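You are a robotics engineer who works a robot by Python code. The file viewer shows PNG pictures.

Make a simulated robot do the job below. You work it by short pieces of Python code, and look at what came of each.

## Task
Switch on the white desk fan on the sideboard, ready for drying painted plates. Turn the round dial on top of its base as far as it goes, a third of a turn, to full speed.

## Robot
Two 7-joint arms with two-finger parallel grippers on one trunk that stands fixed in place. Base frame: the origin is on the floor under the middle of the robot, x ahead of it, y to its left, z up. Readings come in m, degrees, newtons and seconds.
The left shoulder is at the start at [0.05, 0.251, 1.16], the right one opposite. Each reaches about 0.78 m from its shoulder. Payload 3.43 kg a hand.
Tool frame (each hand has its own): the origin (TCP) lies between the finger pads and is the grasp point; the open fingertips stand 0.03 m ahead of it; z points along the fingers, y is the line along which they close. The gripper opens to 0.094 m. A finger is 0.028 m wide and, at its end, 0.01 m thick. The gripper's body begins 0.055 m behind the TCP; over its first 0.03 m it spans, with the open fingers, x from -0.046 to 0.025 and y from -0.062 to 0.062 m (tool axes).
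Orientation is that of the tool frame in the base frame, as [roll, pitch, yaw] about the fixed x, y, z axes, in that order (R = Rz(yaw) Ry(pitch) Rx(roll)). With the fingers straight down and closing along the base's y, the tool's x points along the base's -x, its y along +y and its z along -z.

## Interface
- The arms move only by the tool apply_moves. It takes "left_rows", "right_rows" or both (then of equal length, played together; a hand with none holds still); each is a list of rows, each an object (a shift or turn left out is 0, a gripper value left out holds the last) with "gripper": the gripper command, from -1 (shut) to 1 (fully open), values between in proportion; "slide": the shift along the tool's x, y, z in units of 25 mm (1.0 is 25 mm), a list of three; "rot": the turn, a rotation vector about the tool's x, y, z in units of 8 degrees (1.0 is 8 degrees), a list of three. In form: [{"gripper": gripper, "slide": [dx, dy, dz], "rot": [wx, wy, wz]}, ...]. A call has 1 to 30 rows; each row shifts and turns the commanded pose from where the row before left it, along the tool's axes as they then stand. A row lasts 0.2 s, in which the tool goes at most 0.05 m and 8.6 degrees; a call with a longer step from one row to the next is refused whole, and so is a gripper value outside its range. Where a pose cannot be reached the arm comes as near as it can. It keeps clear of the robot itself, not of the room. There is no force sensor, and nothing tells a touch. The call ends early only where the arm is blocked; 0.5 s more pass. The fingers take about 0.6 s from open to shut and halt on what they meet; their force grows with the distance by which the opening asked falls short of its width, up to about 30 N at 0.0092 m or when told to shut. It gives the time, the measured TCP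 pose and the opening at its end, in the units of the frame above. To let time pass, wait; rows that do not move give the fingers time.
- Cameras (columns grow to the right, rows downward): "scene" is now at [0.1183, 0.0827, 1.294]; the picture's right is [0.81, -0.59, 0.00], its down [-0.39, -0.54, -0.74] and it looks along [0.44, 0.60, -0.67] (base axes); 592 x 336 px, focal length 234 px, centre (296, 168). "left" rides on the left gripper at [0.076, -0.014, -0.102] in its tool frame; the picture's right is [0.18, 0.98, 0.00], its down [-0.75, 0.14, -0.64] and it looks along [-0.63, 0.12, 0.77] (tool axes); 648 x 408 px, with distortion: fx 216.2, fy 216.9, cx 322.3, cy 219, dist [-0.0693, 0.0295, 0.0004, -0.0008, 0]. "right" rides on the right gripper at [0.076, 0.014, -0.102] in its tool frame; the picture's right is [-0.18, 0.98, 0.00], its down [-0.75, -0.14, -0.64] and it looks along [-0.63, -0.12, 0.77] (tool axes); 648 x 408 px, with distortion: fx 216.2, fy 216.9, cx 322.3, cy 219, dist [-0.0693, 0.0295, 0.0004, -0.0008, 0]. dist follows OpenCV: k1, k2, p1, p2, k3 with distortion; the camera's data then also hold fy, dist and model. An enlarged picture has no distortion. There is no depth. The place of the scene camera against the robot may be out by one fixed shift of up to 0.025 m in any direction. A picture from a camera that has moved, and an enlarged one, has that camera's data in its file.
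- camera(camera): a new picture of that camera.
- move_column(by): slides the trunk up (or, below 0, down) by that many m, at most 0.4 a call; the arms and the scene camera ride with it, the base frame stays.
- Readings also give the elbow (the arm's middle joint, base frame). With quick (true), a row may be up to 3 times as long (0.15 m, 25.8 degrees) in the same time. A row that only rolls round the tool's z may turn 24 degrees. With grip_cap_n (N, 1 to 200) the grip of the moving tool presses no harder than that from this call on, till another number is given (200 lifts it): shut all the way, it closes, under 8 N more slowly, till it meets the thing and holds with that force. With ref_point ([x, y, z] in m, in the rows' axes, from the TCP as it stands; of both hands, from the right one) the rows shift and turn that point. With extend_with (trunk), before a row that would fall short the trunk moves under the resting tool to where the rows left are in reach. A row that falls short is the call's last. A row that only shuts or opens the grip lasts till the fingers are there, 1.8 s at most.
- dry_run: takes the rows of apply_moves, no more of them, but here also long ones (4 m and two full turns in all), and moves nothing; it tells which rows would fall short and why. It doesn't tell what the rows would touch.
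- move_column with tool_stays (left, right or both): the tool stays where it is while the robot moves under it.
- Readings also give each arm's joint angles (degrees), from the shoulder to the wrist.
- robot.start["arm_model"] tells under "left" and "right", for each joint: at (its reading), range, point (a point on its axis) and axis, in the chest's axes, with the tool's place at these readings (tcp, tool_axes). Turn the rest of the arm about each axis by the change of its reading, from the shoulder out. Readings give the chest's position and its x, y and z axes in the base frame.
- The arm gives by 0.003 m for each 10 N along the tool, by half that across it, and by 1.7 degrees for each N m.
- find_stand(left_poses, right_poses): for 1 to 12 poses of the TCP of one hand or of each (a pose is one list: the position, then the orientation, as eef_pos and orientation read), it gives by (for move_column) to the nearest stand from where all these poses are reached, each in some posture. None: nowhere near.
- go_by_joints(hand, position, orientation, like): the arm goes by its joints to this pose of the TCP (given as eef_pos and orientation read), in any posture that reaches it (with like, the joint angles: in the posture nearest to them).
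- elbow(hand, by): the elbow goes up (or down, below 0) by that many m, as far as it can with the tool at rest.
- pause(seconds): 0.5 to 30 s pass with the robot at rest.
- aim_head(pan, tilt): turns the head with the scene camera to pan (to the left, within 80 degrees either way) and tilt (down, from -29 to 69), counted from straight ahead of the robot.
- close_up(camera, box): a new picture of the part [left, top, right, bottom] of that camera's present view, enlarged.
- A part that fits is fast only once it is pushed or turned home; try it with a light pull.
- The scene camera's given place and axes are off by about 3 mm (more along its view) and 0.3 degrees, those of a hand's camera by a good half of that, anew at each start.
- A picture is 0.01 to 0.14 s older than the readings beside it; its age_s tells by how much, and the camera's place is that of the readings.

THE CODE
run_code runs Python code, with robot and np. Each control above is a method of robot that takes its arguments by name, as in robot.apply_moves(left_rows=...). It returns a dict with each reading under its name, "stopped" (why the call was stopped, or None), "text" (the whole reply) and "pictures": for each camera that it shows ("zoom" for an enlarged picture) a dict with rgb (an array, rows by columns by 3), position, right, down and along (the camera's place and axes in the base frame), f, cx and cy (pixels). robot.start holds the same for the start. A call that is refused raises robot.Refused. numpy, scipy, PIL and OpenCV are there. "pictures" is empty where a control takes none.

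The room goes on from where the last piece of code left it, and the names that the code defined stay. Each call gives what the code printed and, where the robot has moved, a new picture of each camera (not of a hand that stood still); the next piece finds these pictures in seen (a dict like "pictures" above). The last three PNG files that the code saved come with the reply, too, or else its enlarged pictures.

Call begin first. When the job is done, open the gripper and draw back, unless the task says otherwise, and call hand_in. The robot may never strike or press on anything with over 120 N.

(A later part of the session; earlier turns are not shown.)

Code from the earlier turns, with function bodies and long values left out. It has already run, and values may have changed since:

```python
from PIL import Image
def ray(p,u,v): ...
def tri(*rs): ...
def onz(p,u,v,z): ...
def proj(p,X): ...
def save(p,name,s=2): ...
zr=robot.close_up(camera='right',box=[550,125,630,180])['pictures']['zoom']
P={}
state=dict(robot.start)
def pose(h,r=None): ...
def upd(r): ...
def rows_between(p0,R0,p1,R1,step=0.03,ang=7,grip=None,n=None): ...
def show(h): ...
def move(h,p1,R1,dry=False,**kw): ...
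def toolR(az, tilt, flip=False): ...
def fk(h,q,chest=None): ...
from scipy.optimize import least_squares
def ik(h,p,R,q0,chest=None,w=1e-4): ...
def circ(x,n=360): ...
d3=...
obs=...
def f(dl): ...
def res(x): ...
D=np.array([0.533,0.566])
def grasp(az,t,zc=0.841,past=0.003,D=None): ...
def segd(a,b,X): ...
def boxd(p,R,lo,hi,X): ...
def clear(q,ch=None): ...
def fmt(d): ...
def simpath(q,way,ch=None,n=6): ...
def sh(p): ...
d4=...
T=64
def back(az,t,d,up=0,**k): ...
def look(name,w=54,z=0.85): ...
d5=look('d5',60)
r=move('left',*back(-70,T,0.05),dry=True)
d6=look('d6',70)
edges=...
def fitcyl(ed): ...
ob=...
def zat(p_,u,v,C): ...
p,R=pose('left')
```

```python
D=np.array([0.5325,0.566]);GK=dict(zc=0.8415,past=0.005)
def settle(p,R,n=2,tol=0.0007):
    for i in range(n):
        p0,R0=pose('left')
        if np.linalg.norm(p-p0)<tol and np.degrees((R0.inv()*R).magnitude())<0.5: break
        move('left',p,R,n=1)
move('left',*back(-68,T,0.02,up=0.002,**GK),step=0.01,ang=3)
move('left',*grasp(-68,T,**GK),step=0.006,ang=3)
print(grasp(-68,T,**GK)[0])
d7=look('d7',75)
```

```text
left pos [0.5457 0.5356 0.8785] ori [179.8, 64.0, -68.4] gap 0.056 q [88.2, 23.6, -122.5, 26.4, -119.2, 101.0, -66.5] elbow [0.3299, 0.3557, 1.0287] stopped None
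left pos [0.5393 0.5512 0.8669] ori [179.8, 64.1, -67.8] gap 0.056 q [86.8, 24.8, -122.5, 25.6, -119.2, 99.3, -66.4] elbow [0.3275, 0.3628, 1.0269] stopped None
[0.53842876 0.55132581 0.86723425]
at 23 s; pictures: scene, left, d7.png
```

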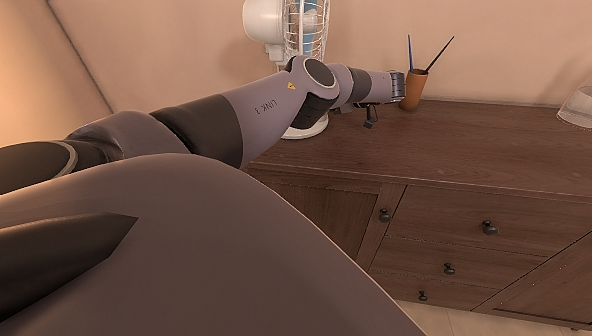

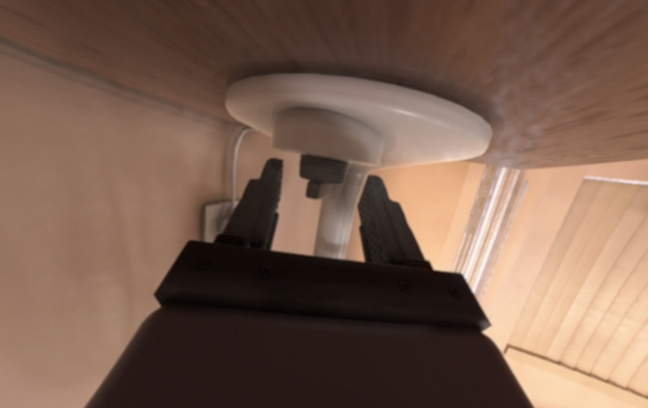

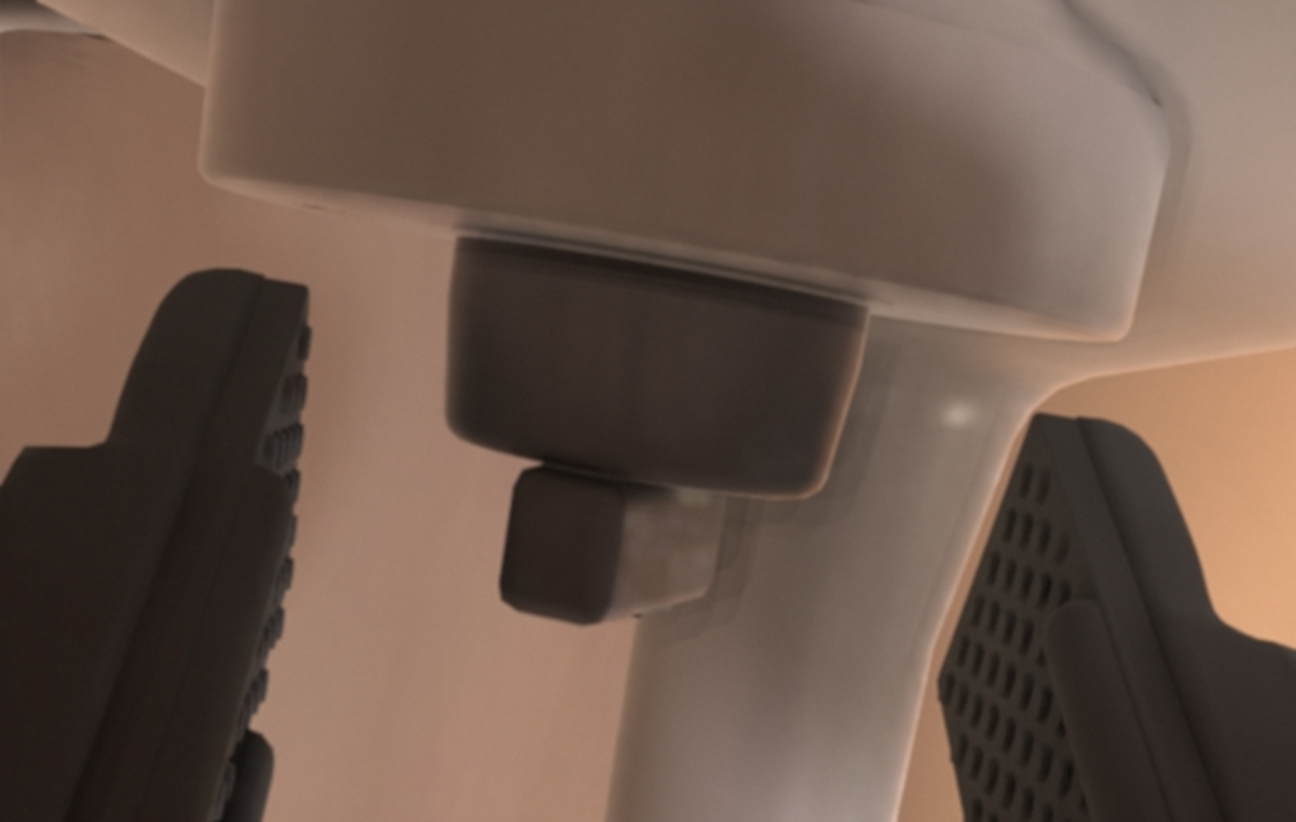

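```python
D=np.array([0.5338,0.5665]);GK=dict(zc=0.839,past=0.005)
move('left',*grasp(-68,T,**GK),n=1)
print(grasp(-68,T,**GK)[0])
r=upd(robot.apply_moves(left_rows=[{'gripper':-1},{},{},{}],grip_cap_n=12));show('left')
d8=look('d8',75)
```

```text
left pos [0.5379 0.5522 0.8657] ori [-179.5, 63.7, -67.9] gap 0.056 q [87.2, 25.7, -122.5, 27.3, -119.2, 98.9, -65.6] elbow [0.3239, 0.3646, 1.025] stopped None
[0.53972876 0.55182581 0.86473425]
left pos [0.5408 0.5507 0.8654] ori [-179.2, 63.9, -67.9] gap 0.0312 q [86.9, 25.2, -122.6, 26.5, -119.4, 98.6, -65.9] elbow [0.3244, 0.3649, 1.0215] stopped None
at 27 s; pictures: scene, left, d8.png
```

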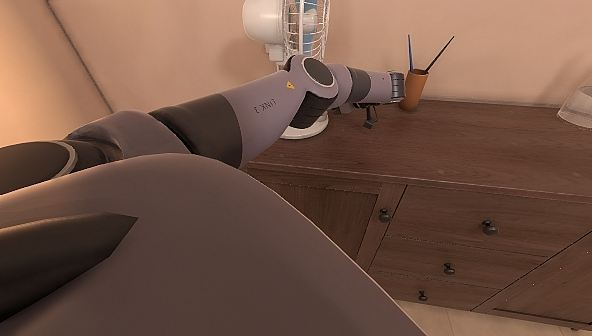

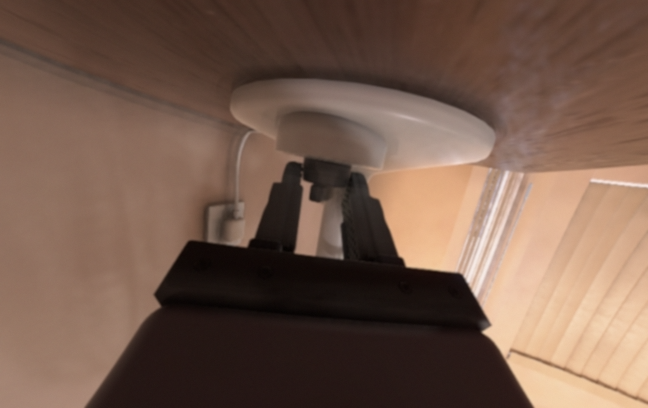

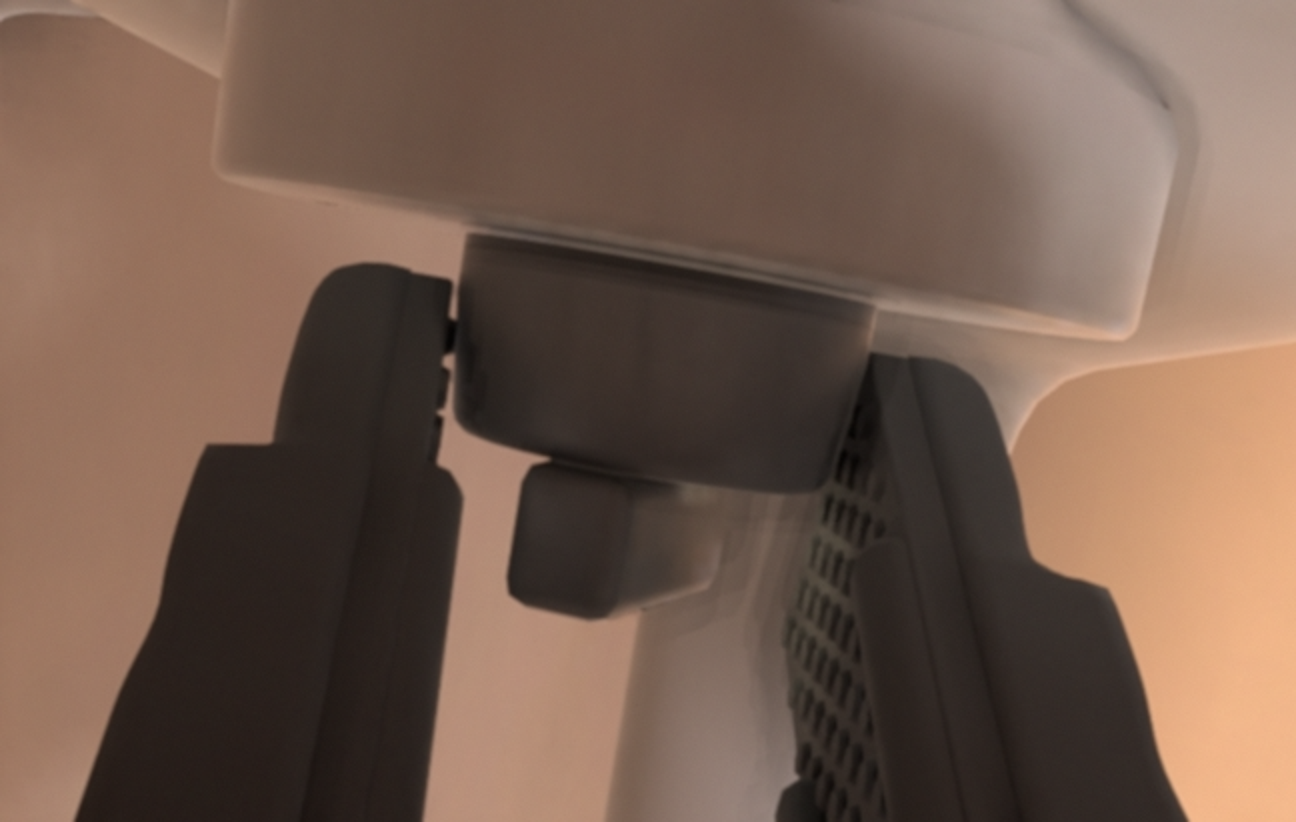

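```python
def orbit(deg,step=2.5,dry=False):
    p,R=pose('left');n=int(np.ceil(abs(deg)/step))
    ref=R.inv().apply(np.r_[D,0.846]-p);ref[1]=0
    rows=[{'rot':(R.inv().apply([0,0,deg/n])/8).tolist()} for i in range(n)]
    r=upd(robot.apply_moves(left_rows=rows,ref_point=ref.tolist()));show('left')
    if r['stopped']: print(r['text'])
    print('ref',ref.round(4),fmt(clear(np.array(state['left_joint angles']))))
orbit(-20)
d9=look('d9',75)
```

```text
left pos [0.5332 0.5502 0.8648] ori [-178.9, 64.0, -87.3] gap 0.0313 q [97.5, 41.7, -126.7, 65.0, -128.7, 93.7, -58.5] elbow [0.2827, 0.4365, 1.0694] stopped None
ref [0.0098 0.     0.024 ] {'up': 0.089, 'fore': 0.034, 'wrist': 0.054, 'body': 0.026, 'body2': 0.023, 'fing': 0.052, 'camz': 0.016}
at 28 s; pictures: scene, left, d9.png
```

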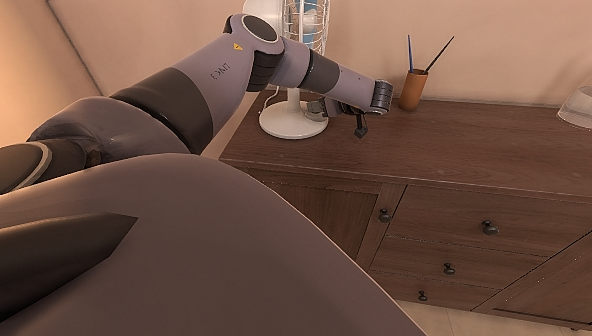

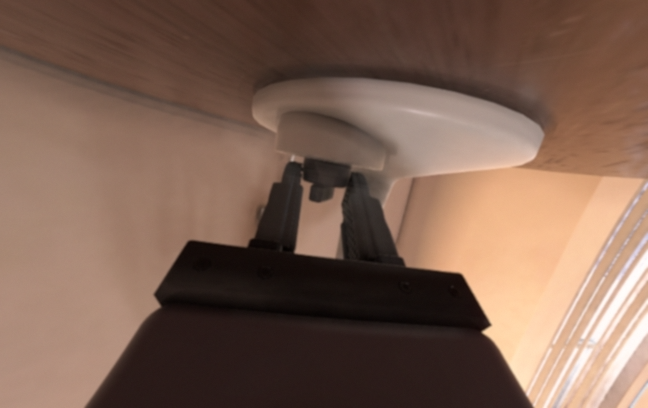

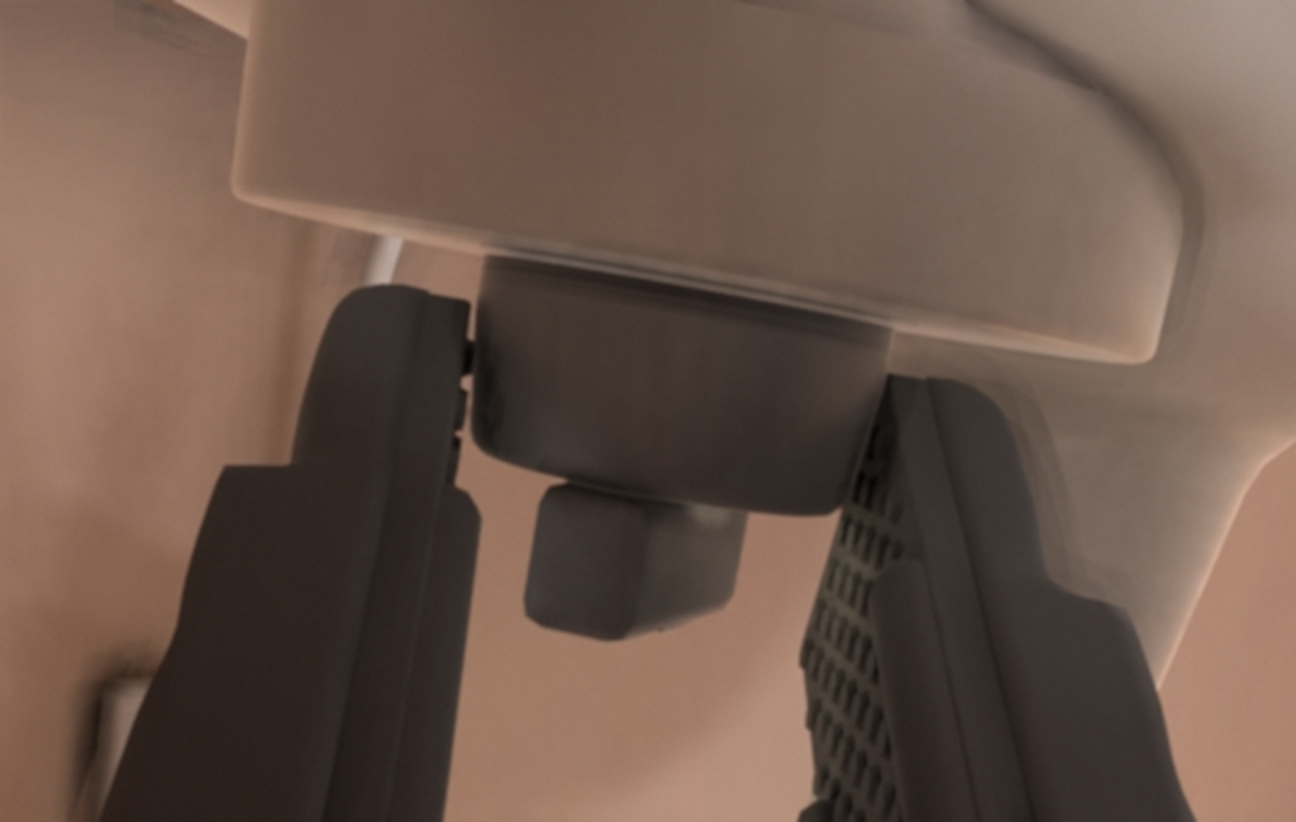

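```python
orbit(-20)
d10=look('d10',75)
s10=robot.close_up(camera='scene',box=[245,60,385,145])['pictures']['zoom'];save(s10,'s10.png')
```

```text
left pos [0.5281 0.5503 0.8667] ori [-178.8, 64.1, -107.4] gap 0.0313 q [104.7, 54.5, -130.4, 86.4, -142.2, 84.3, -61.8] elbow [0.2335, 0.4832, 1.0748] stopped None
ref [0.0098 0.     0.0229] {'up': 0.123, 'fore': 0.031, 'wrist': 0.036, 'body': 0.013, 'body2': 0.006, 'fing': 0.045, 'camz': 0.014}
at 31 s; pictures: scene, left, d10.png, s10.png
```

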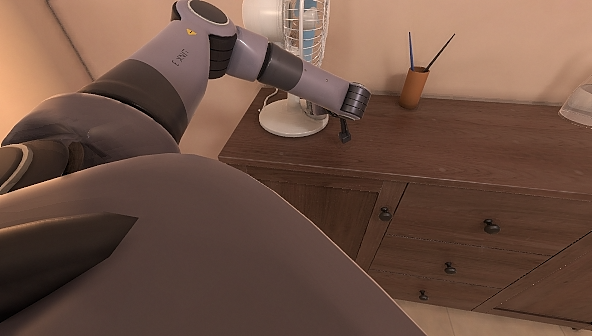

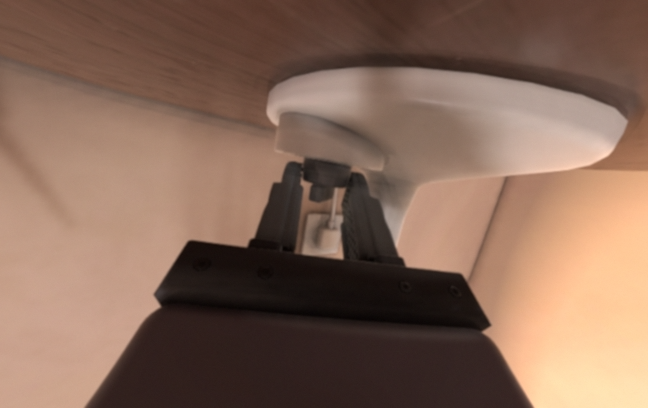

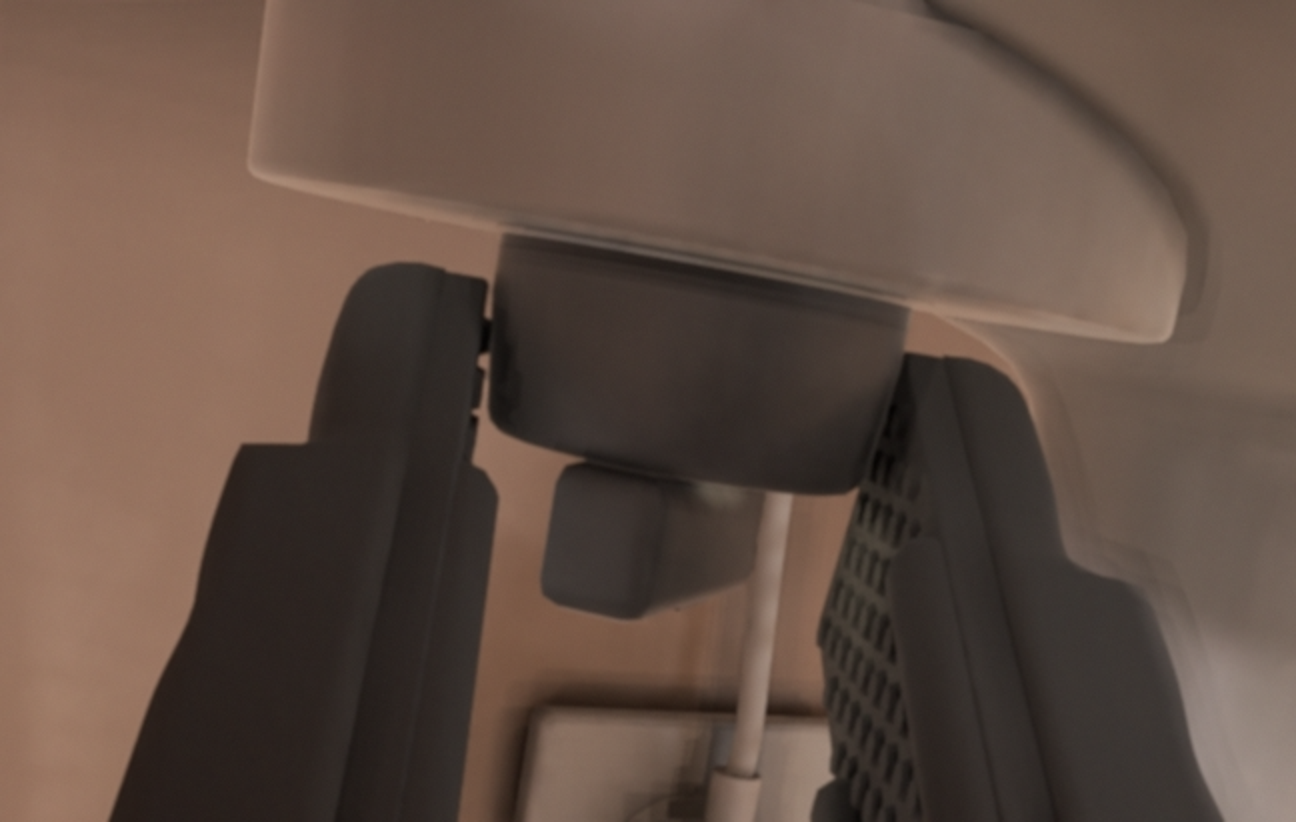

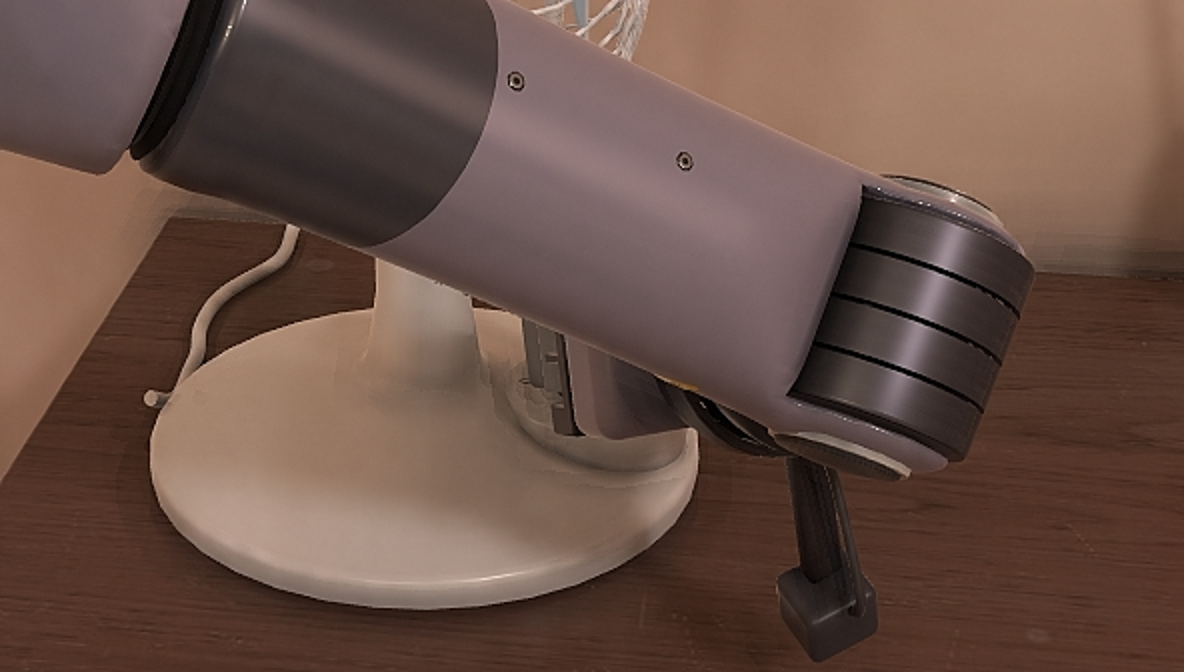

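```python
r=upd(robot.apply_moves(left_rows=[{'gripper':0.1},{},{}]));show('left')
d11=look('d11',75)
```

```text
left pos [0.528  0.5504 0.8667] ori [-178.8, 64.0, -107.3] gap 0.0522 q [104.7, 54.4, -130.3, 86.2, -142.1, 84.4, -61.7] elbow [0.2341, 0.4834, 1.0781] stopped None
at 34 s; pictures: scene, left, d11.png
```

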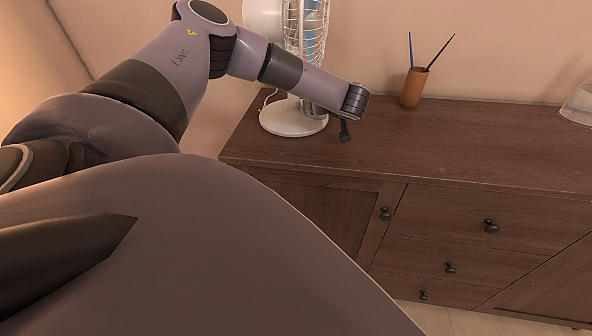

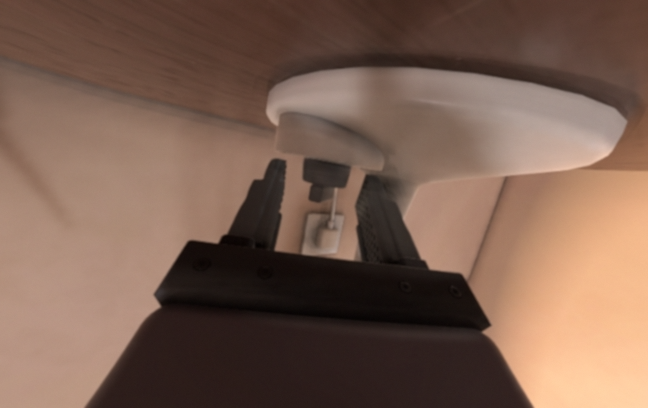

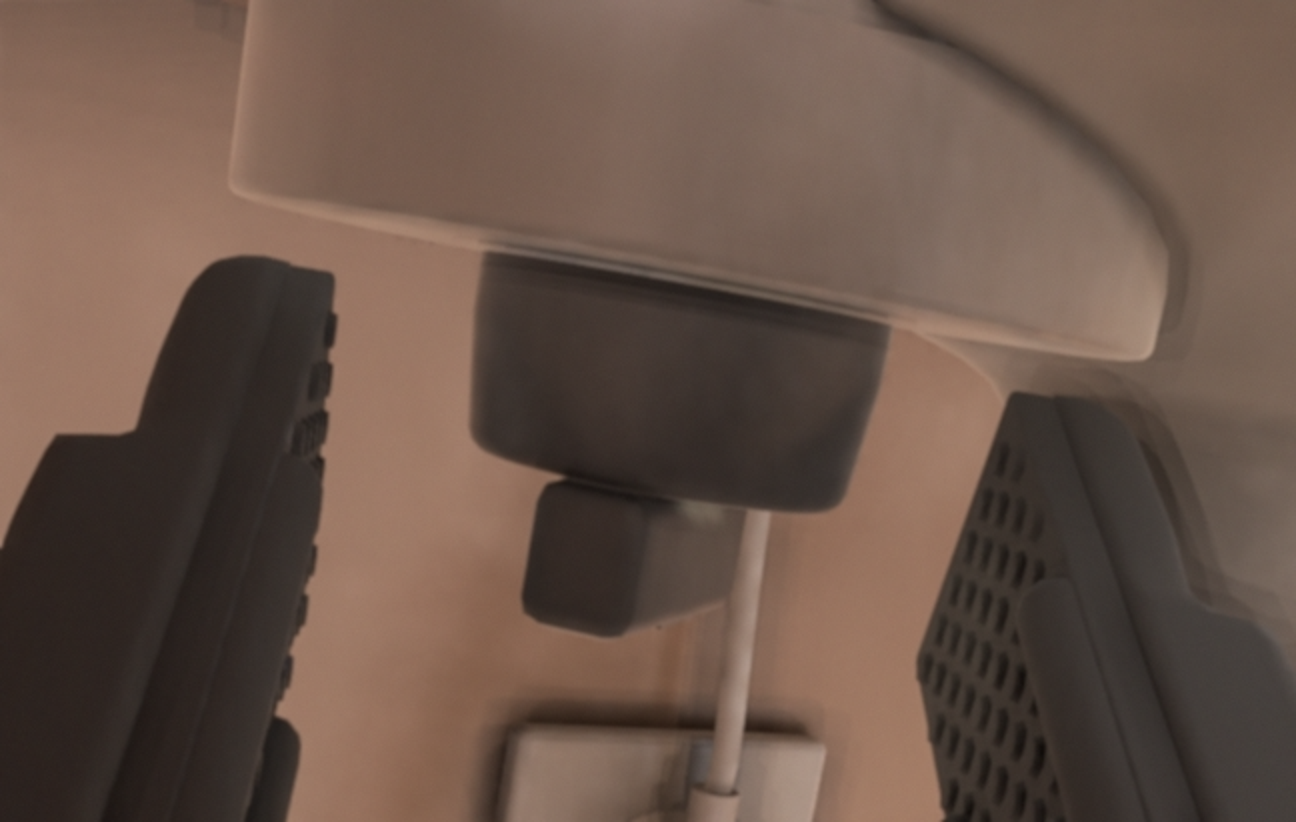

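```python
orbit(39,step=4)
print(grasp(-68,T,**GK)[0])
d12=look('d12',75)
```

```text
left pos [0.5379 0.5521 0.8666] ori [-179.3, 63.9, -68.6] gap 0.0522 q [88.8, 27.7, -121.7, 32.0, -120.8, 100.0, -64.6] elbow [0.3242, 0.3762, 1.0287] stopped None
ref [0.0111 0.     0.0245] {'up': 0.095, 'fore': 0.057, 'wrist': 0.066, 'body': 0.037, 'body2': 0.039, 'fing': 0.059, 'camz': 0.015}
[0.53972876 0.55182581 0.86473425]
at 38 s; pictures: scene, left, d12.png
```

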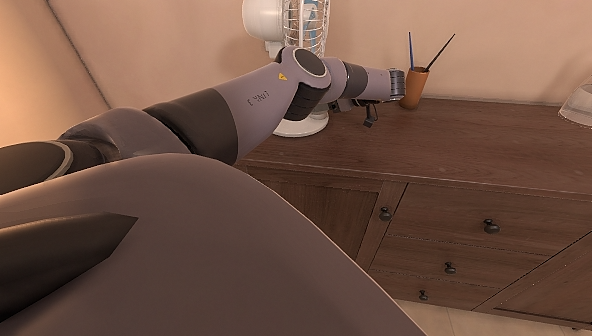

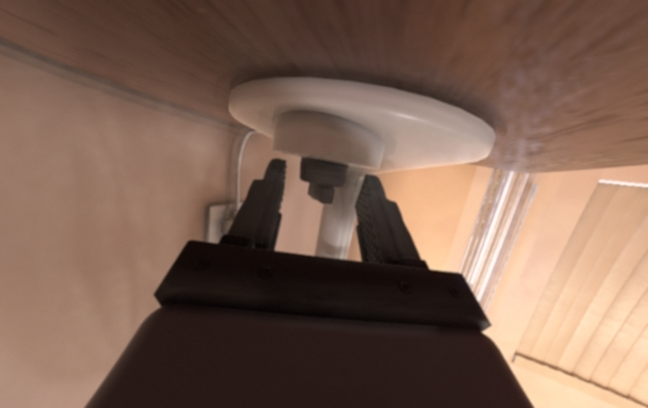

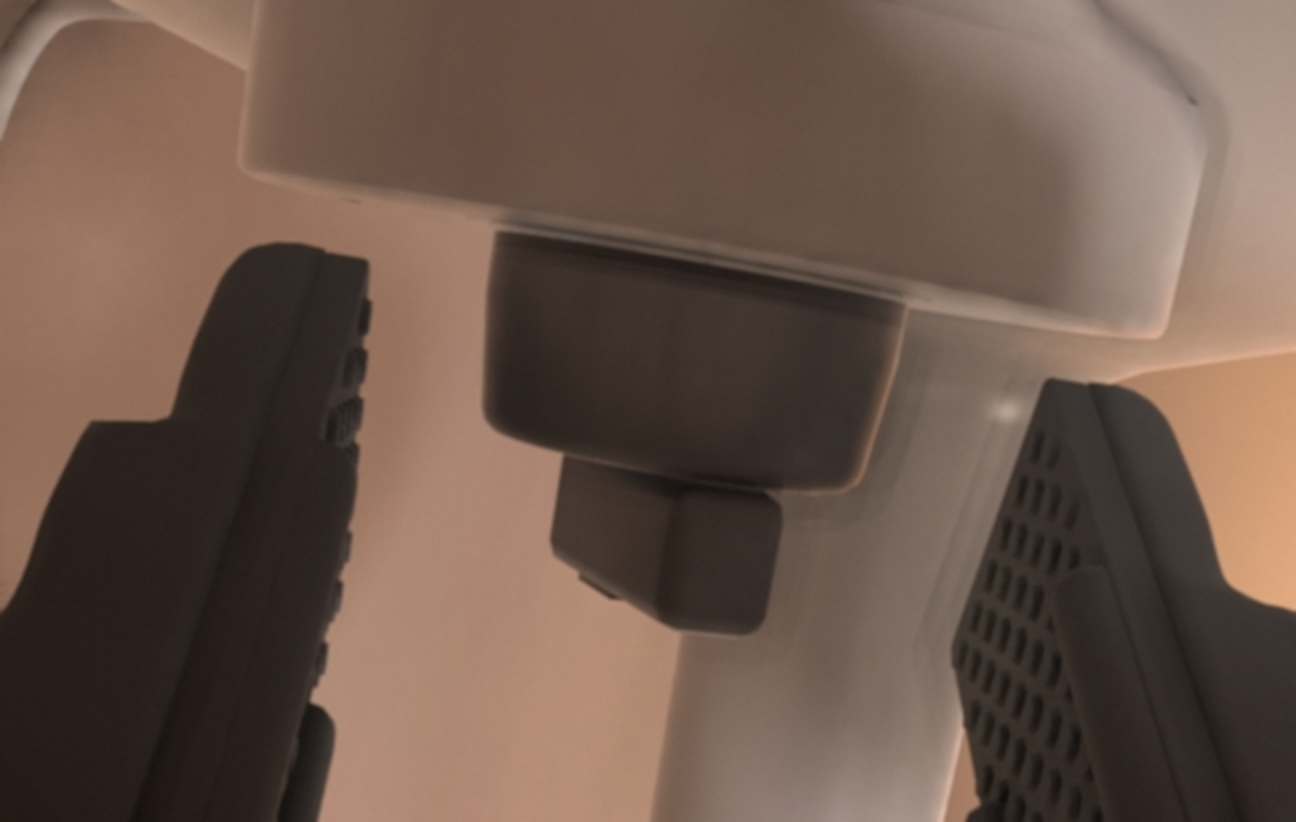

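```python
r=upd(robot.apply_moves(left_rows=[{'slide':[0,-0.03,0]},{'gripper':-1},{},{},{}],grip_cap_n=12));show('left')
d13=look('d13',75)
if 0.027<state['left_finger_gap']<0.034:
    orbit(-37)
    d14=look('d14',75)
```

```text
left pos [0.5409 0.5513 0.8662] ori [-178.6, 64.1, -68.4] gap 0.031 q [88.7, 27.5, -121.8, 31.7, -121.0, 99.7, -64.5] elbow [0.3193, 0.3753, 1.0264] stopped None
left pos [0.5287 0.5508 0.8646] ori [-178.9, 63.8, -105.1] gap 0.031 q [103.7, 53.2, -129.3, 84.3, -140.7, 85.7, -61.6] elbow [0.239, 0.4799, 1.0765] stopped None
ref [0.0109 0.     0.0239] {'up': 0.118, 'fore': 0.03, 'wrist': 0.038, 'body': 0.014, 'body2': 0.008, 'fing': 0.045, 'camz': 0.015}
at 46 s; pictures: scene, left, d13.png, d14.png
```

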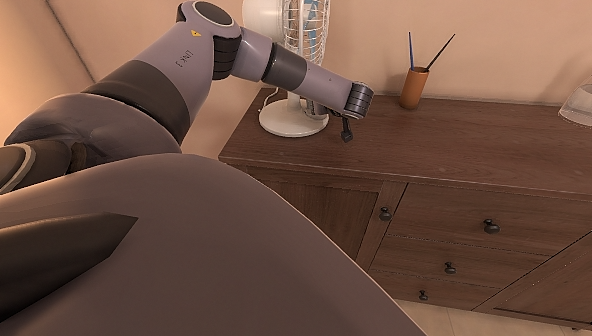

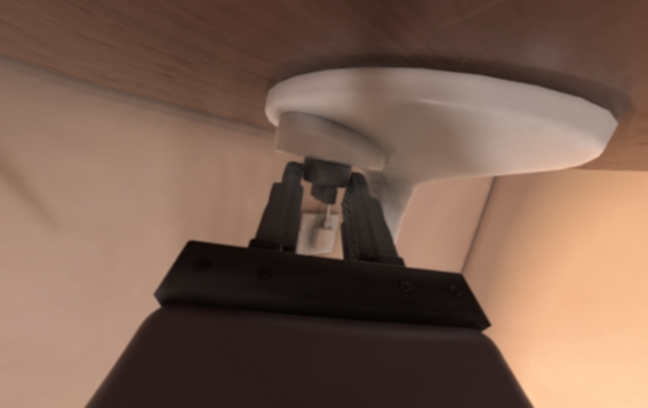

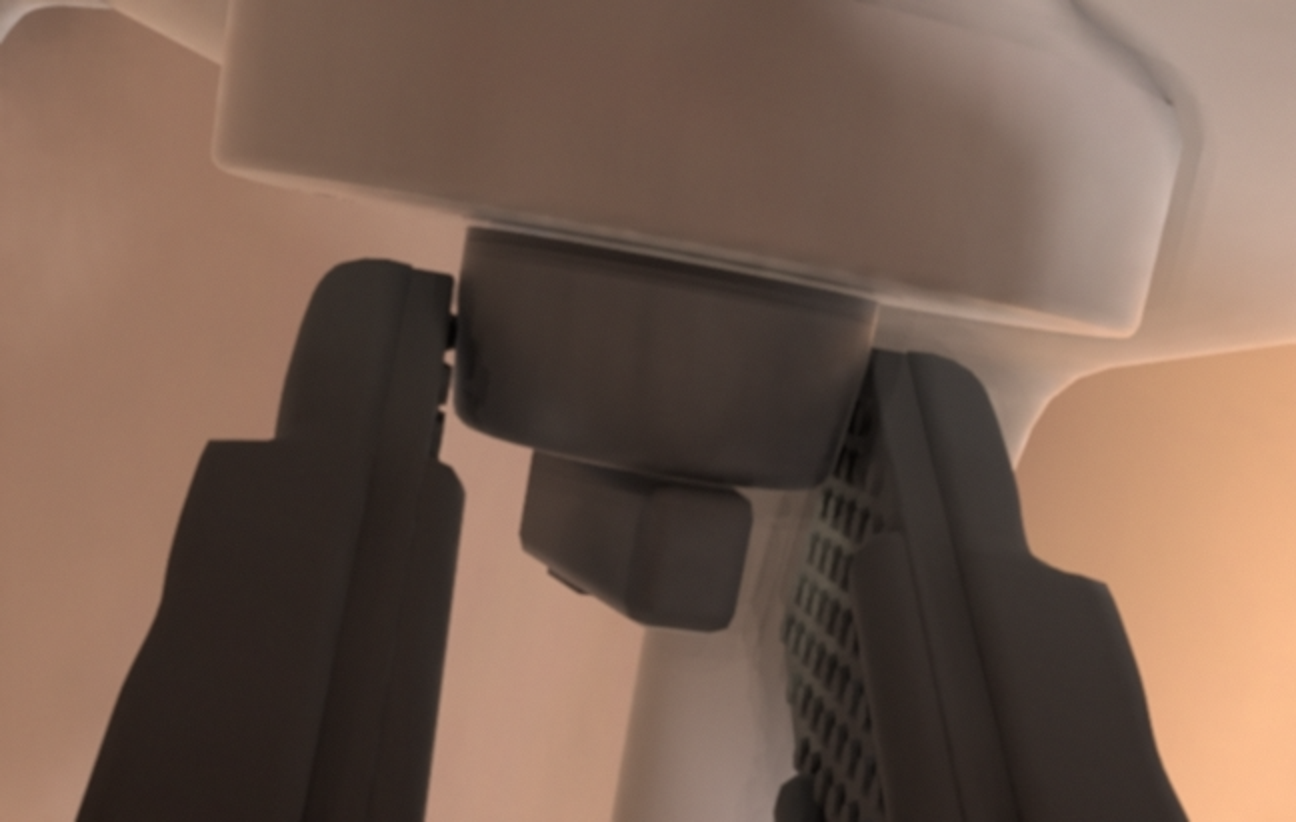

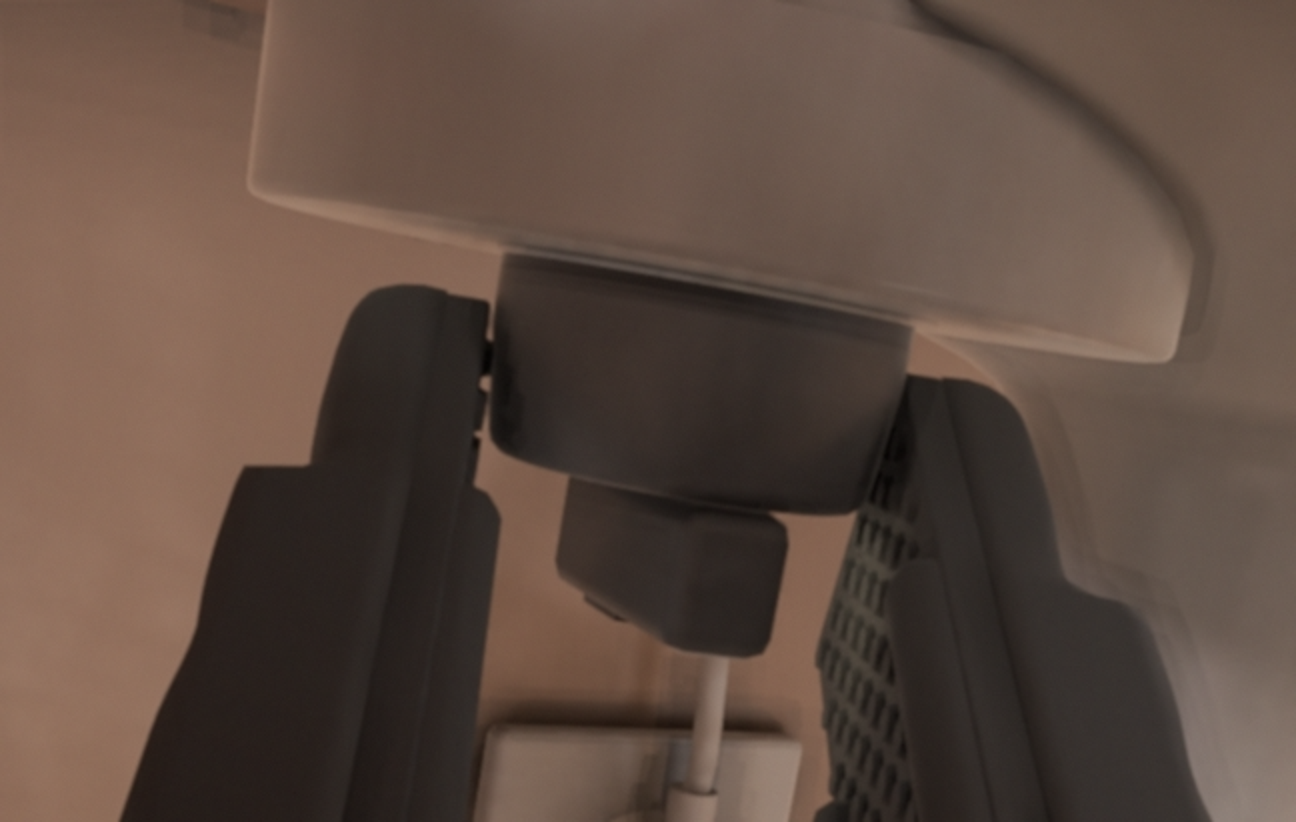

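```python
r=upd(robot.apply_moves(left_rows=[{'gripper':0.1},{},{}]))
orbit(33,step=4)
r=upd(robot.apply_moves(left_rows=[{'gripper':-1},{},{},{}],grip_cap_n=12));show('left')
d15=look('d15',75)
if 0.027<state['left_finger_gap']<0.034:
    orbit(-30)
    d16=look('d16',75)
```

```text
left pos [0.5403 0.55   0.8651] ori [-179.6, 64.1, -73.1] gap 0.052 q [90.9, 31.5, -122.1, 41.2, -122.7, 99.6, -62.5] elbow [0.3133, 0.3919, 1.0378] stopped None
ref [0.011  0.     0.0237] {'up': 0.086, 'fore': 0.049, 'wrist': 0.065, 'body': 0.036, 'body2': 0.037, 'fing': 0.058, 'camz': 0.014}
left pos [0.5402 0.5498 0.8663] ori [-179.3, 63.9, -72.6] gap 0.0309 q [91.1, 31.7, -122.0, 41.4, -122.7, 99.3, -62.4] elbow [0.3099, 0.3931, 1.0366] stopped None
left pos [0.5286 0.55   0.8653] ori [-179.5, 63.6, -102.5] gap 0.0309 q [103.6, 50.8, -130.0, 81.4, -137.5, 87.1, -60.7] elbow [0.246, 0.4706, 1.0757] stopped None
ref [0.0104 0.     0.0249] {'up': 0.11, 'fore': 0.029, 'wrist': 0.041, 'body': 0.015, 'body2': 0.011, 'fing': 0.046, 'camz': 0.015}
at 58 s; pictures: scene, d15.png, d16.png
```

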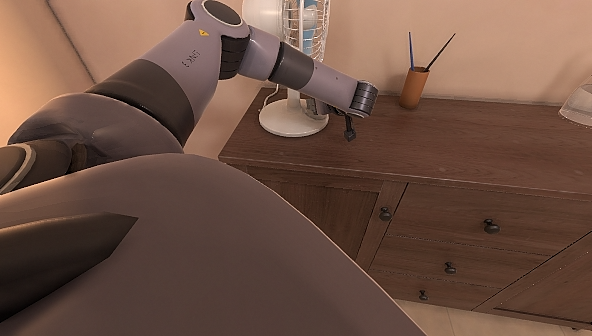

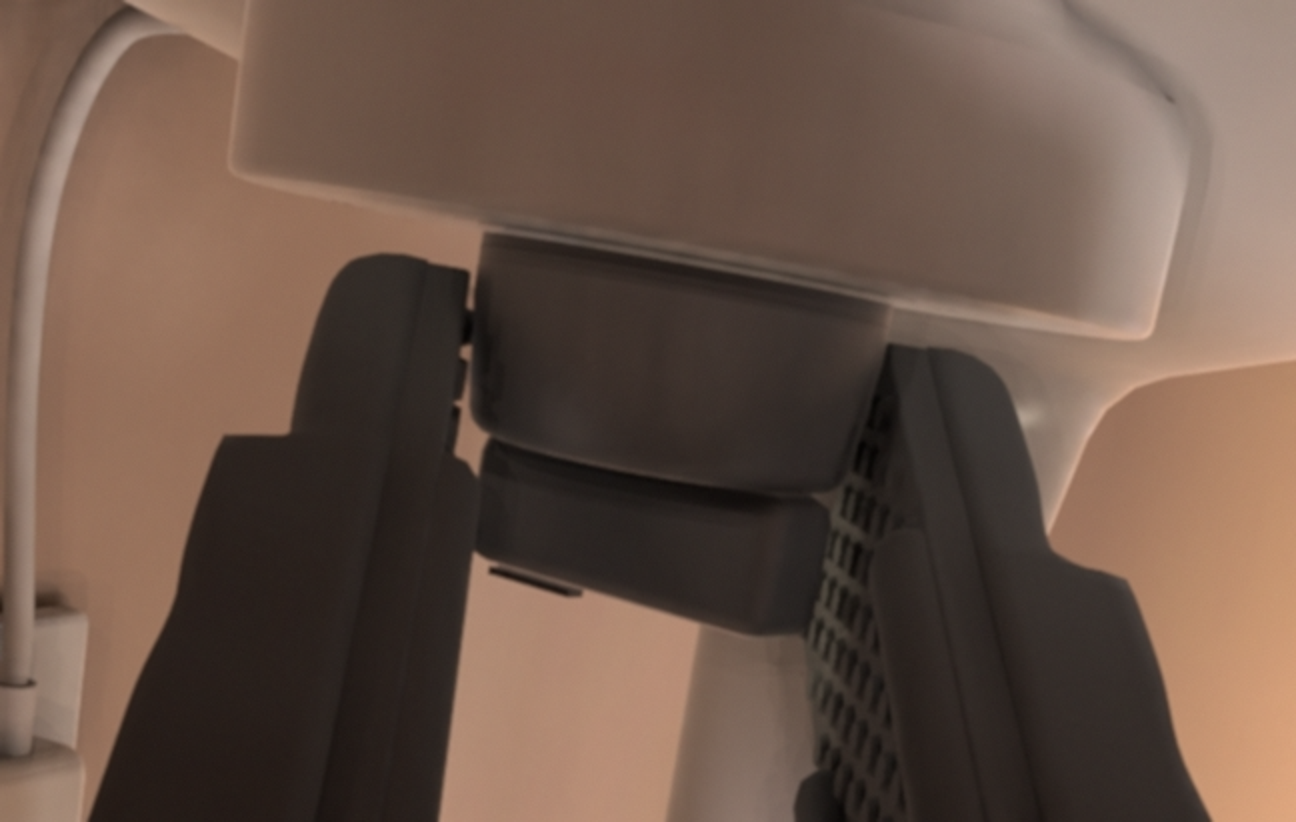

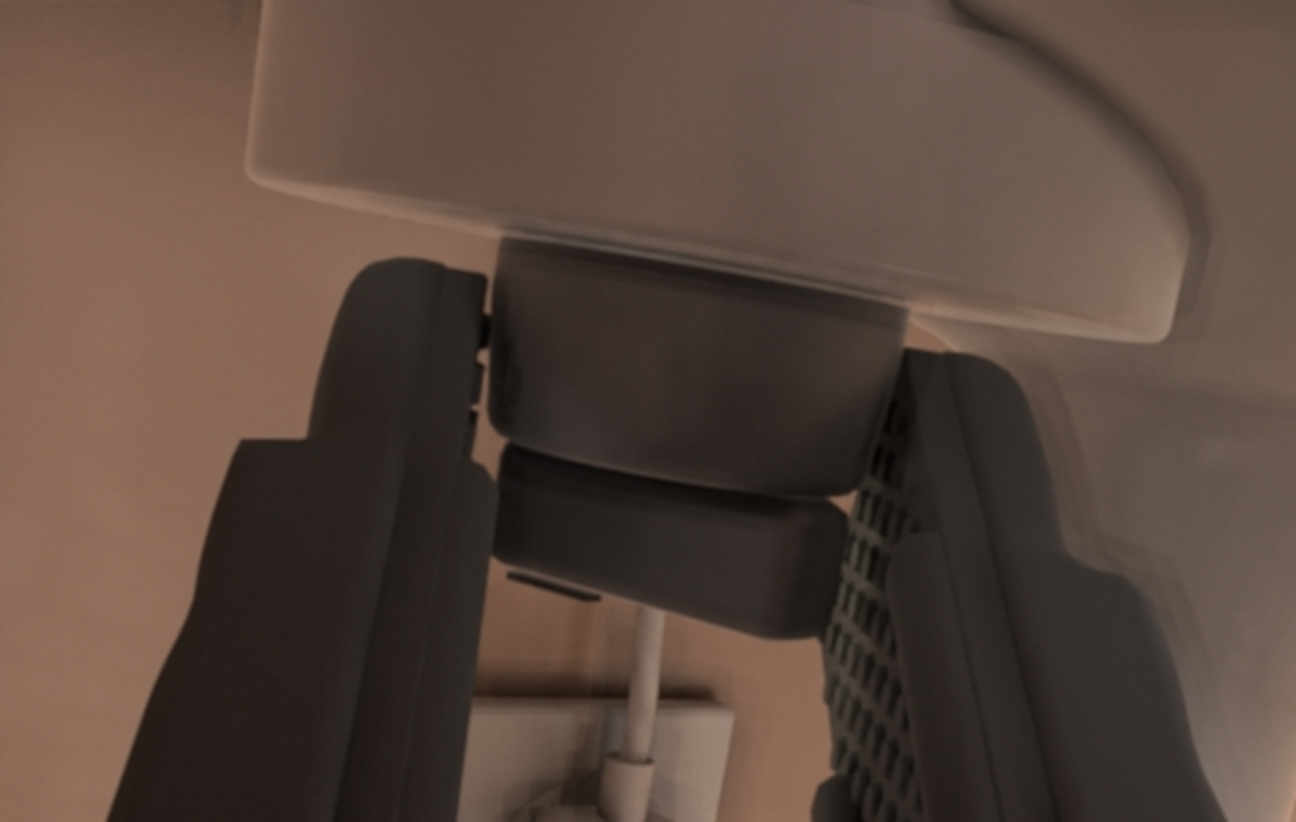

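```python
r=upd(robot.apply_moves(left_rows=[{'gripper':0.1},{},{}]))
orbit(24,step=4)
r=upd(robot.apply_moves(left_rows=[{'gripper':-1},{},{},{}],grip_cap_n=7));show('left')
def fixed():
    return robot.close_up(camera='left',box=[270,140,378,208])['pictures']['zoom']
ims=[fixed()]
if 0.027<state['left_finger_gap']<0.034:
    for a in(-10,-5,-5):
        orbit(a,step=1.7);ims.append(fixed())
Image.fromarray(np.vstack([np.hstack([ims[0]['rgb'],ims[1]['rgb']]),np.hstack([ims[2]['rgb'],ims[3]['rgb']])])).resize((1944,1233),Image.BICUBIC).point(lambda v:min(255,int(v*1.6))).save('last.png')
```

```text
left pos [0.5368 0.5499 0.8664] ori [-179.2, 64.0, -78.4] gap 0.0514 q [94.6, 36.3, -124.5, 52.6, -124.2, 97.6, -60.2] elbow [0.3008, 0.4153, 1.0482] stopped None
ref [0.0105 0.     0.023 ] {'up': 0.082, 'fore': 0.04, 'wrist': 0.059, 'body': 0.031, 'body2': 0.03, 'fing': 0.055, 'camz': 0.015}
left pos [0.5371 0.5498 0.8663] ori [-179.0, 63.9, -78.5] gap 0.0316 q [94.7, 36.4, -124.5, 52.9, -124.2, 97.5, -60.2] elbow [0.2987, 0.4132, 1.0534] stopped None
left pos [0.5333 0.5507 0.8652] ori [-178.9, 64.1, -88.7] gap 0.0316 q [98.8, 43.0, -126.7, 67.3, -129.7, 93.9, -59.1] elbow [0.2775, 0.4398, 1.0661] stopped None
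ref [0.0107 0.     0.0242] {'up': 0.089, 'fore': 0.031, 'wrist': 0.052, 'body': 0.024, 'body2': 0.021, 'fing': 0.051, 'camz': 0.015}
left pos [0.5324 0.5508 0.8671] ori [-179.3, 64.1, -93.5] gap 0.0316 q [100.4, 45.8, -127.8, 72.7, -132.5, 91.7, -59.4] elbow [0.2653, 0.4532, 1.0691] stopped None
ref [0.0104 0.     0.0226] {'up': 0.095, 'fore': 0.03, 'wrist': 0.049, 'body': 0.021, 'body2': 0.016, 'fing': 0.05, 'camz': 0.014}
left pos [0.5314 0.5496 0.8661] ori [-179.6, 64.2, -98.8] gap 0.0313 q [102.1, 48.6, -128.9, 77.7, -135.5, 89.5, -60.1] elbow [0.2582, 0.4597, 1.0749] stopped None
ref [0.0121 0.     0.0234] {'up': 0.103, 'fore': 0.029, 'wrist': 0.044, 'body': 0.016, 'body2': 0.013, 'fing': 0.047, 'camz': 0.015}
at 69 s; pictures: scene, left, last.png
```

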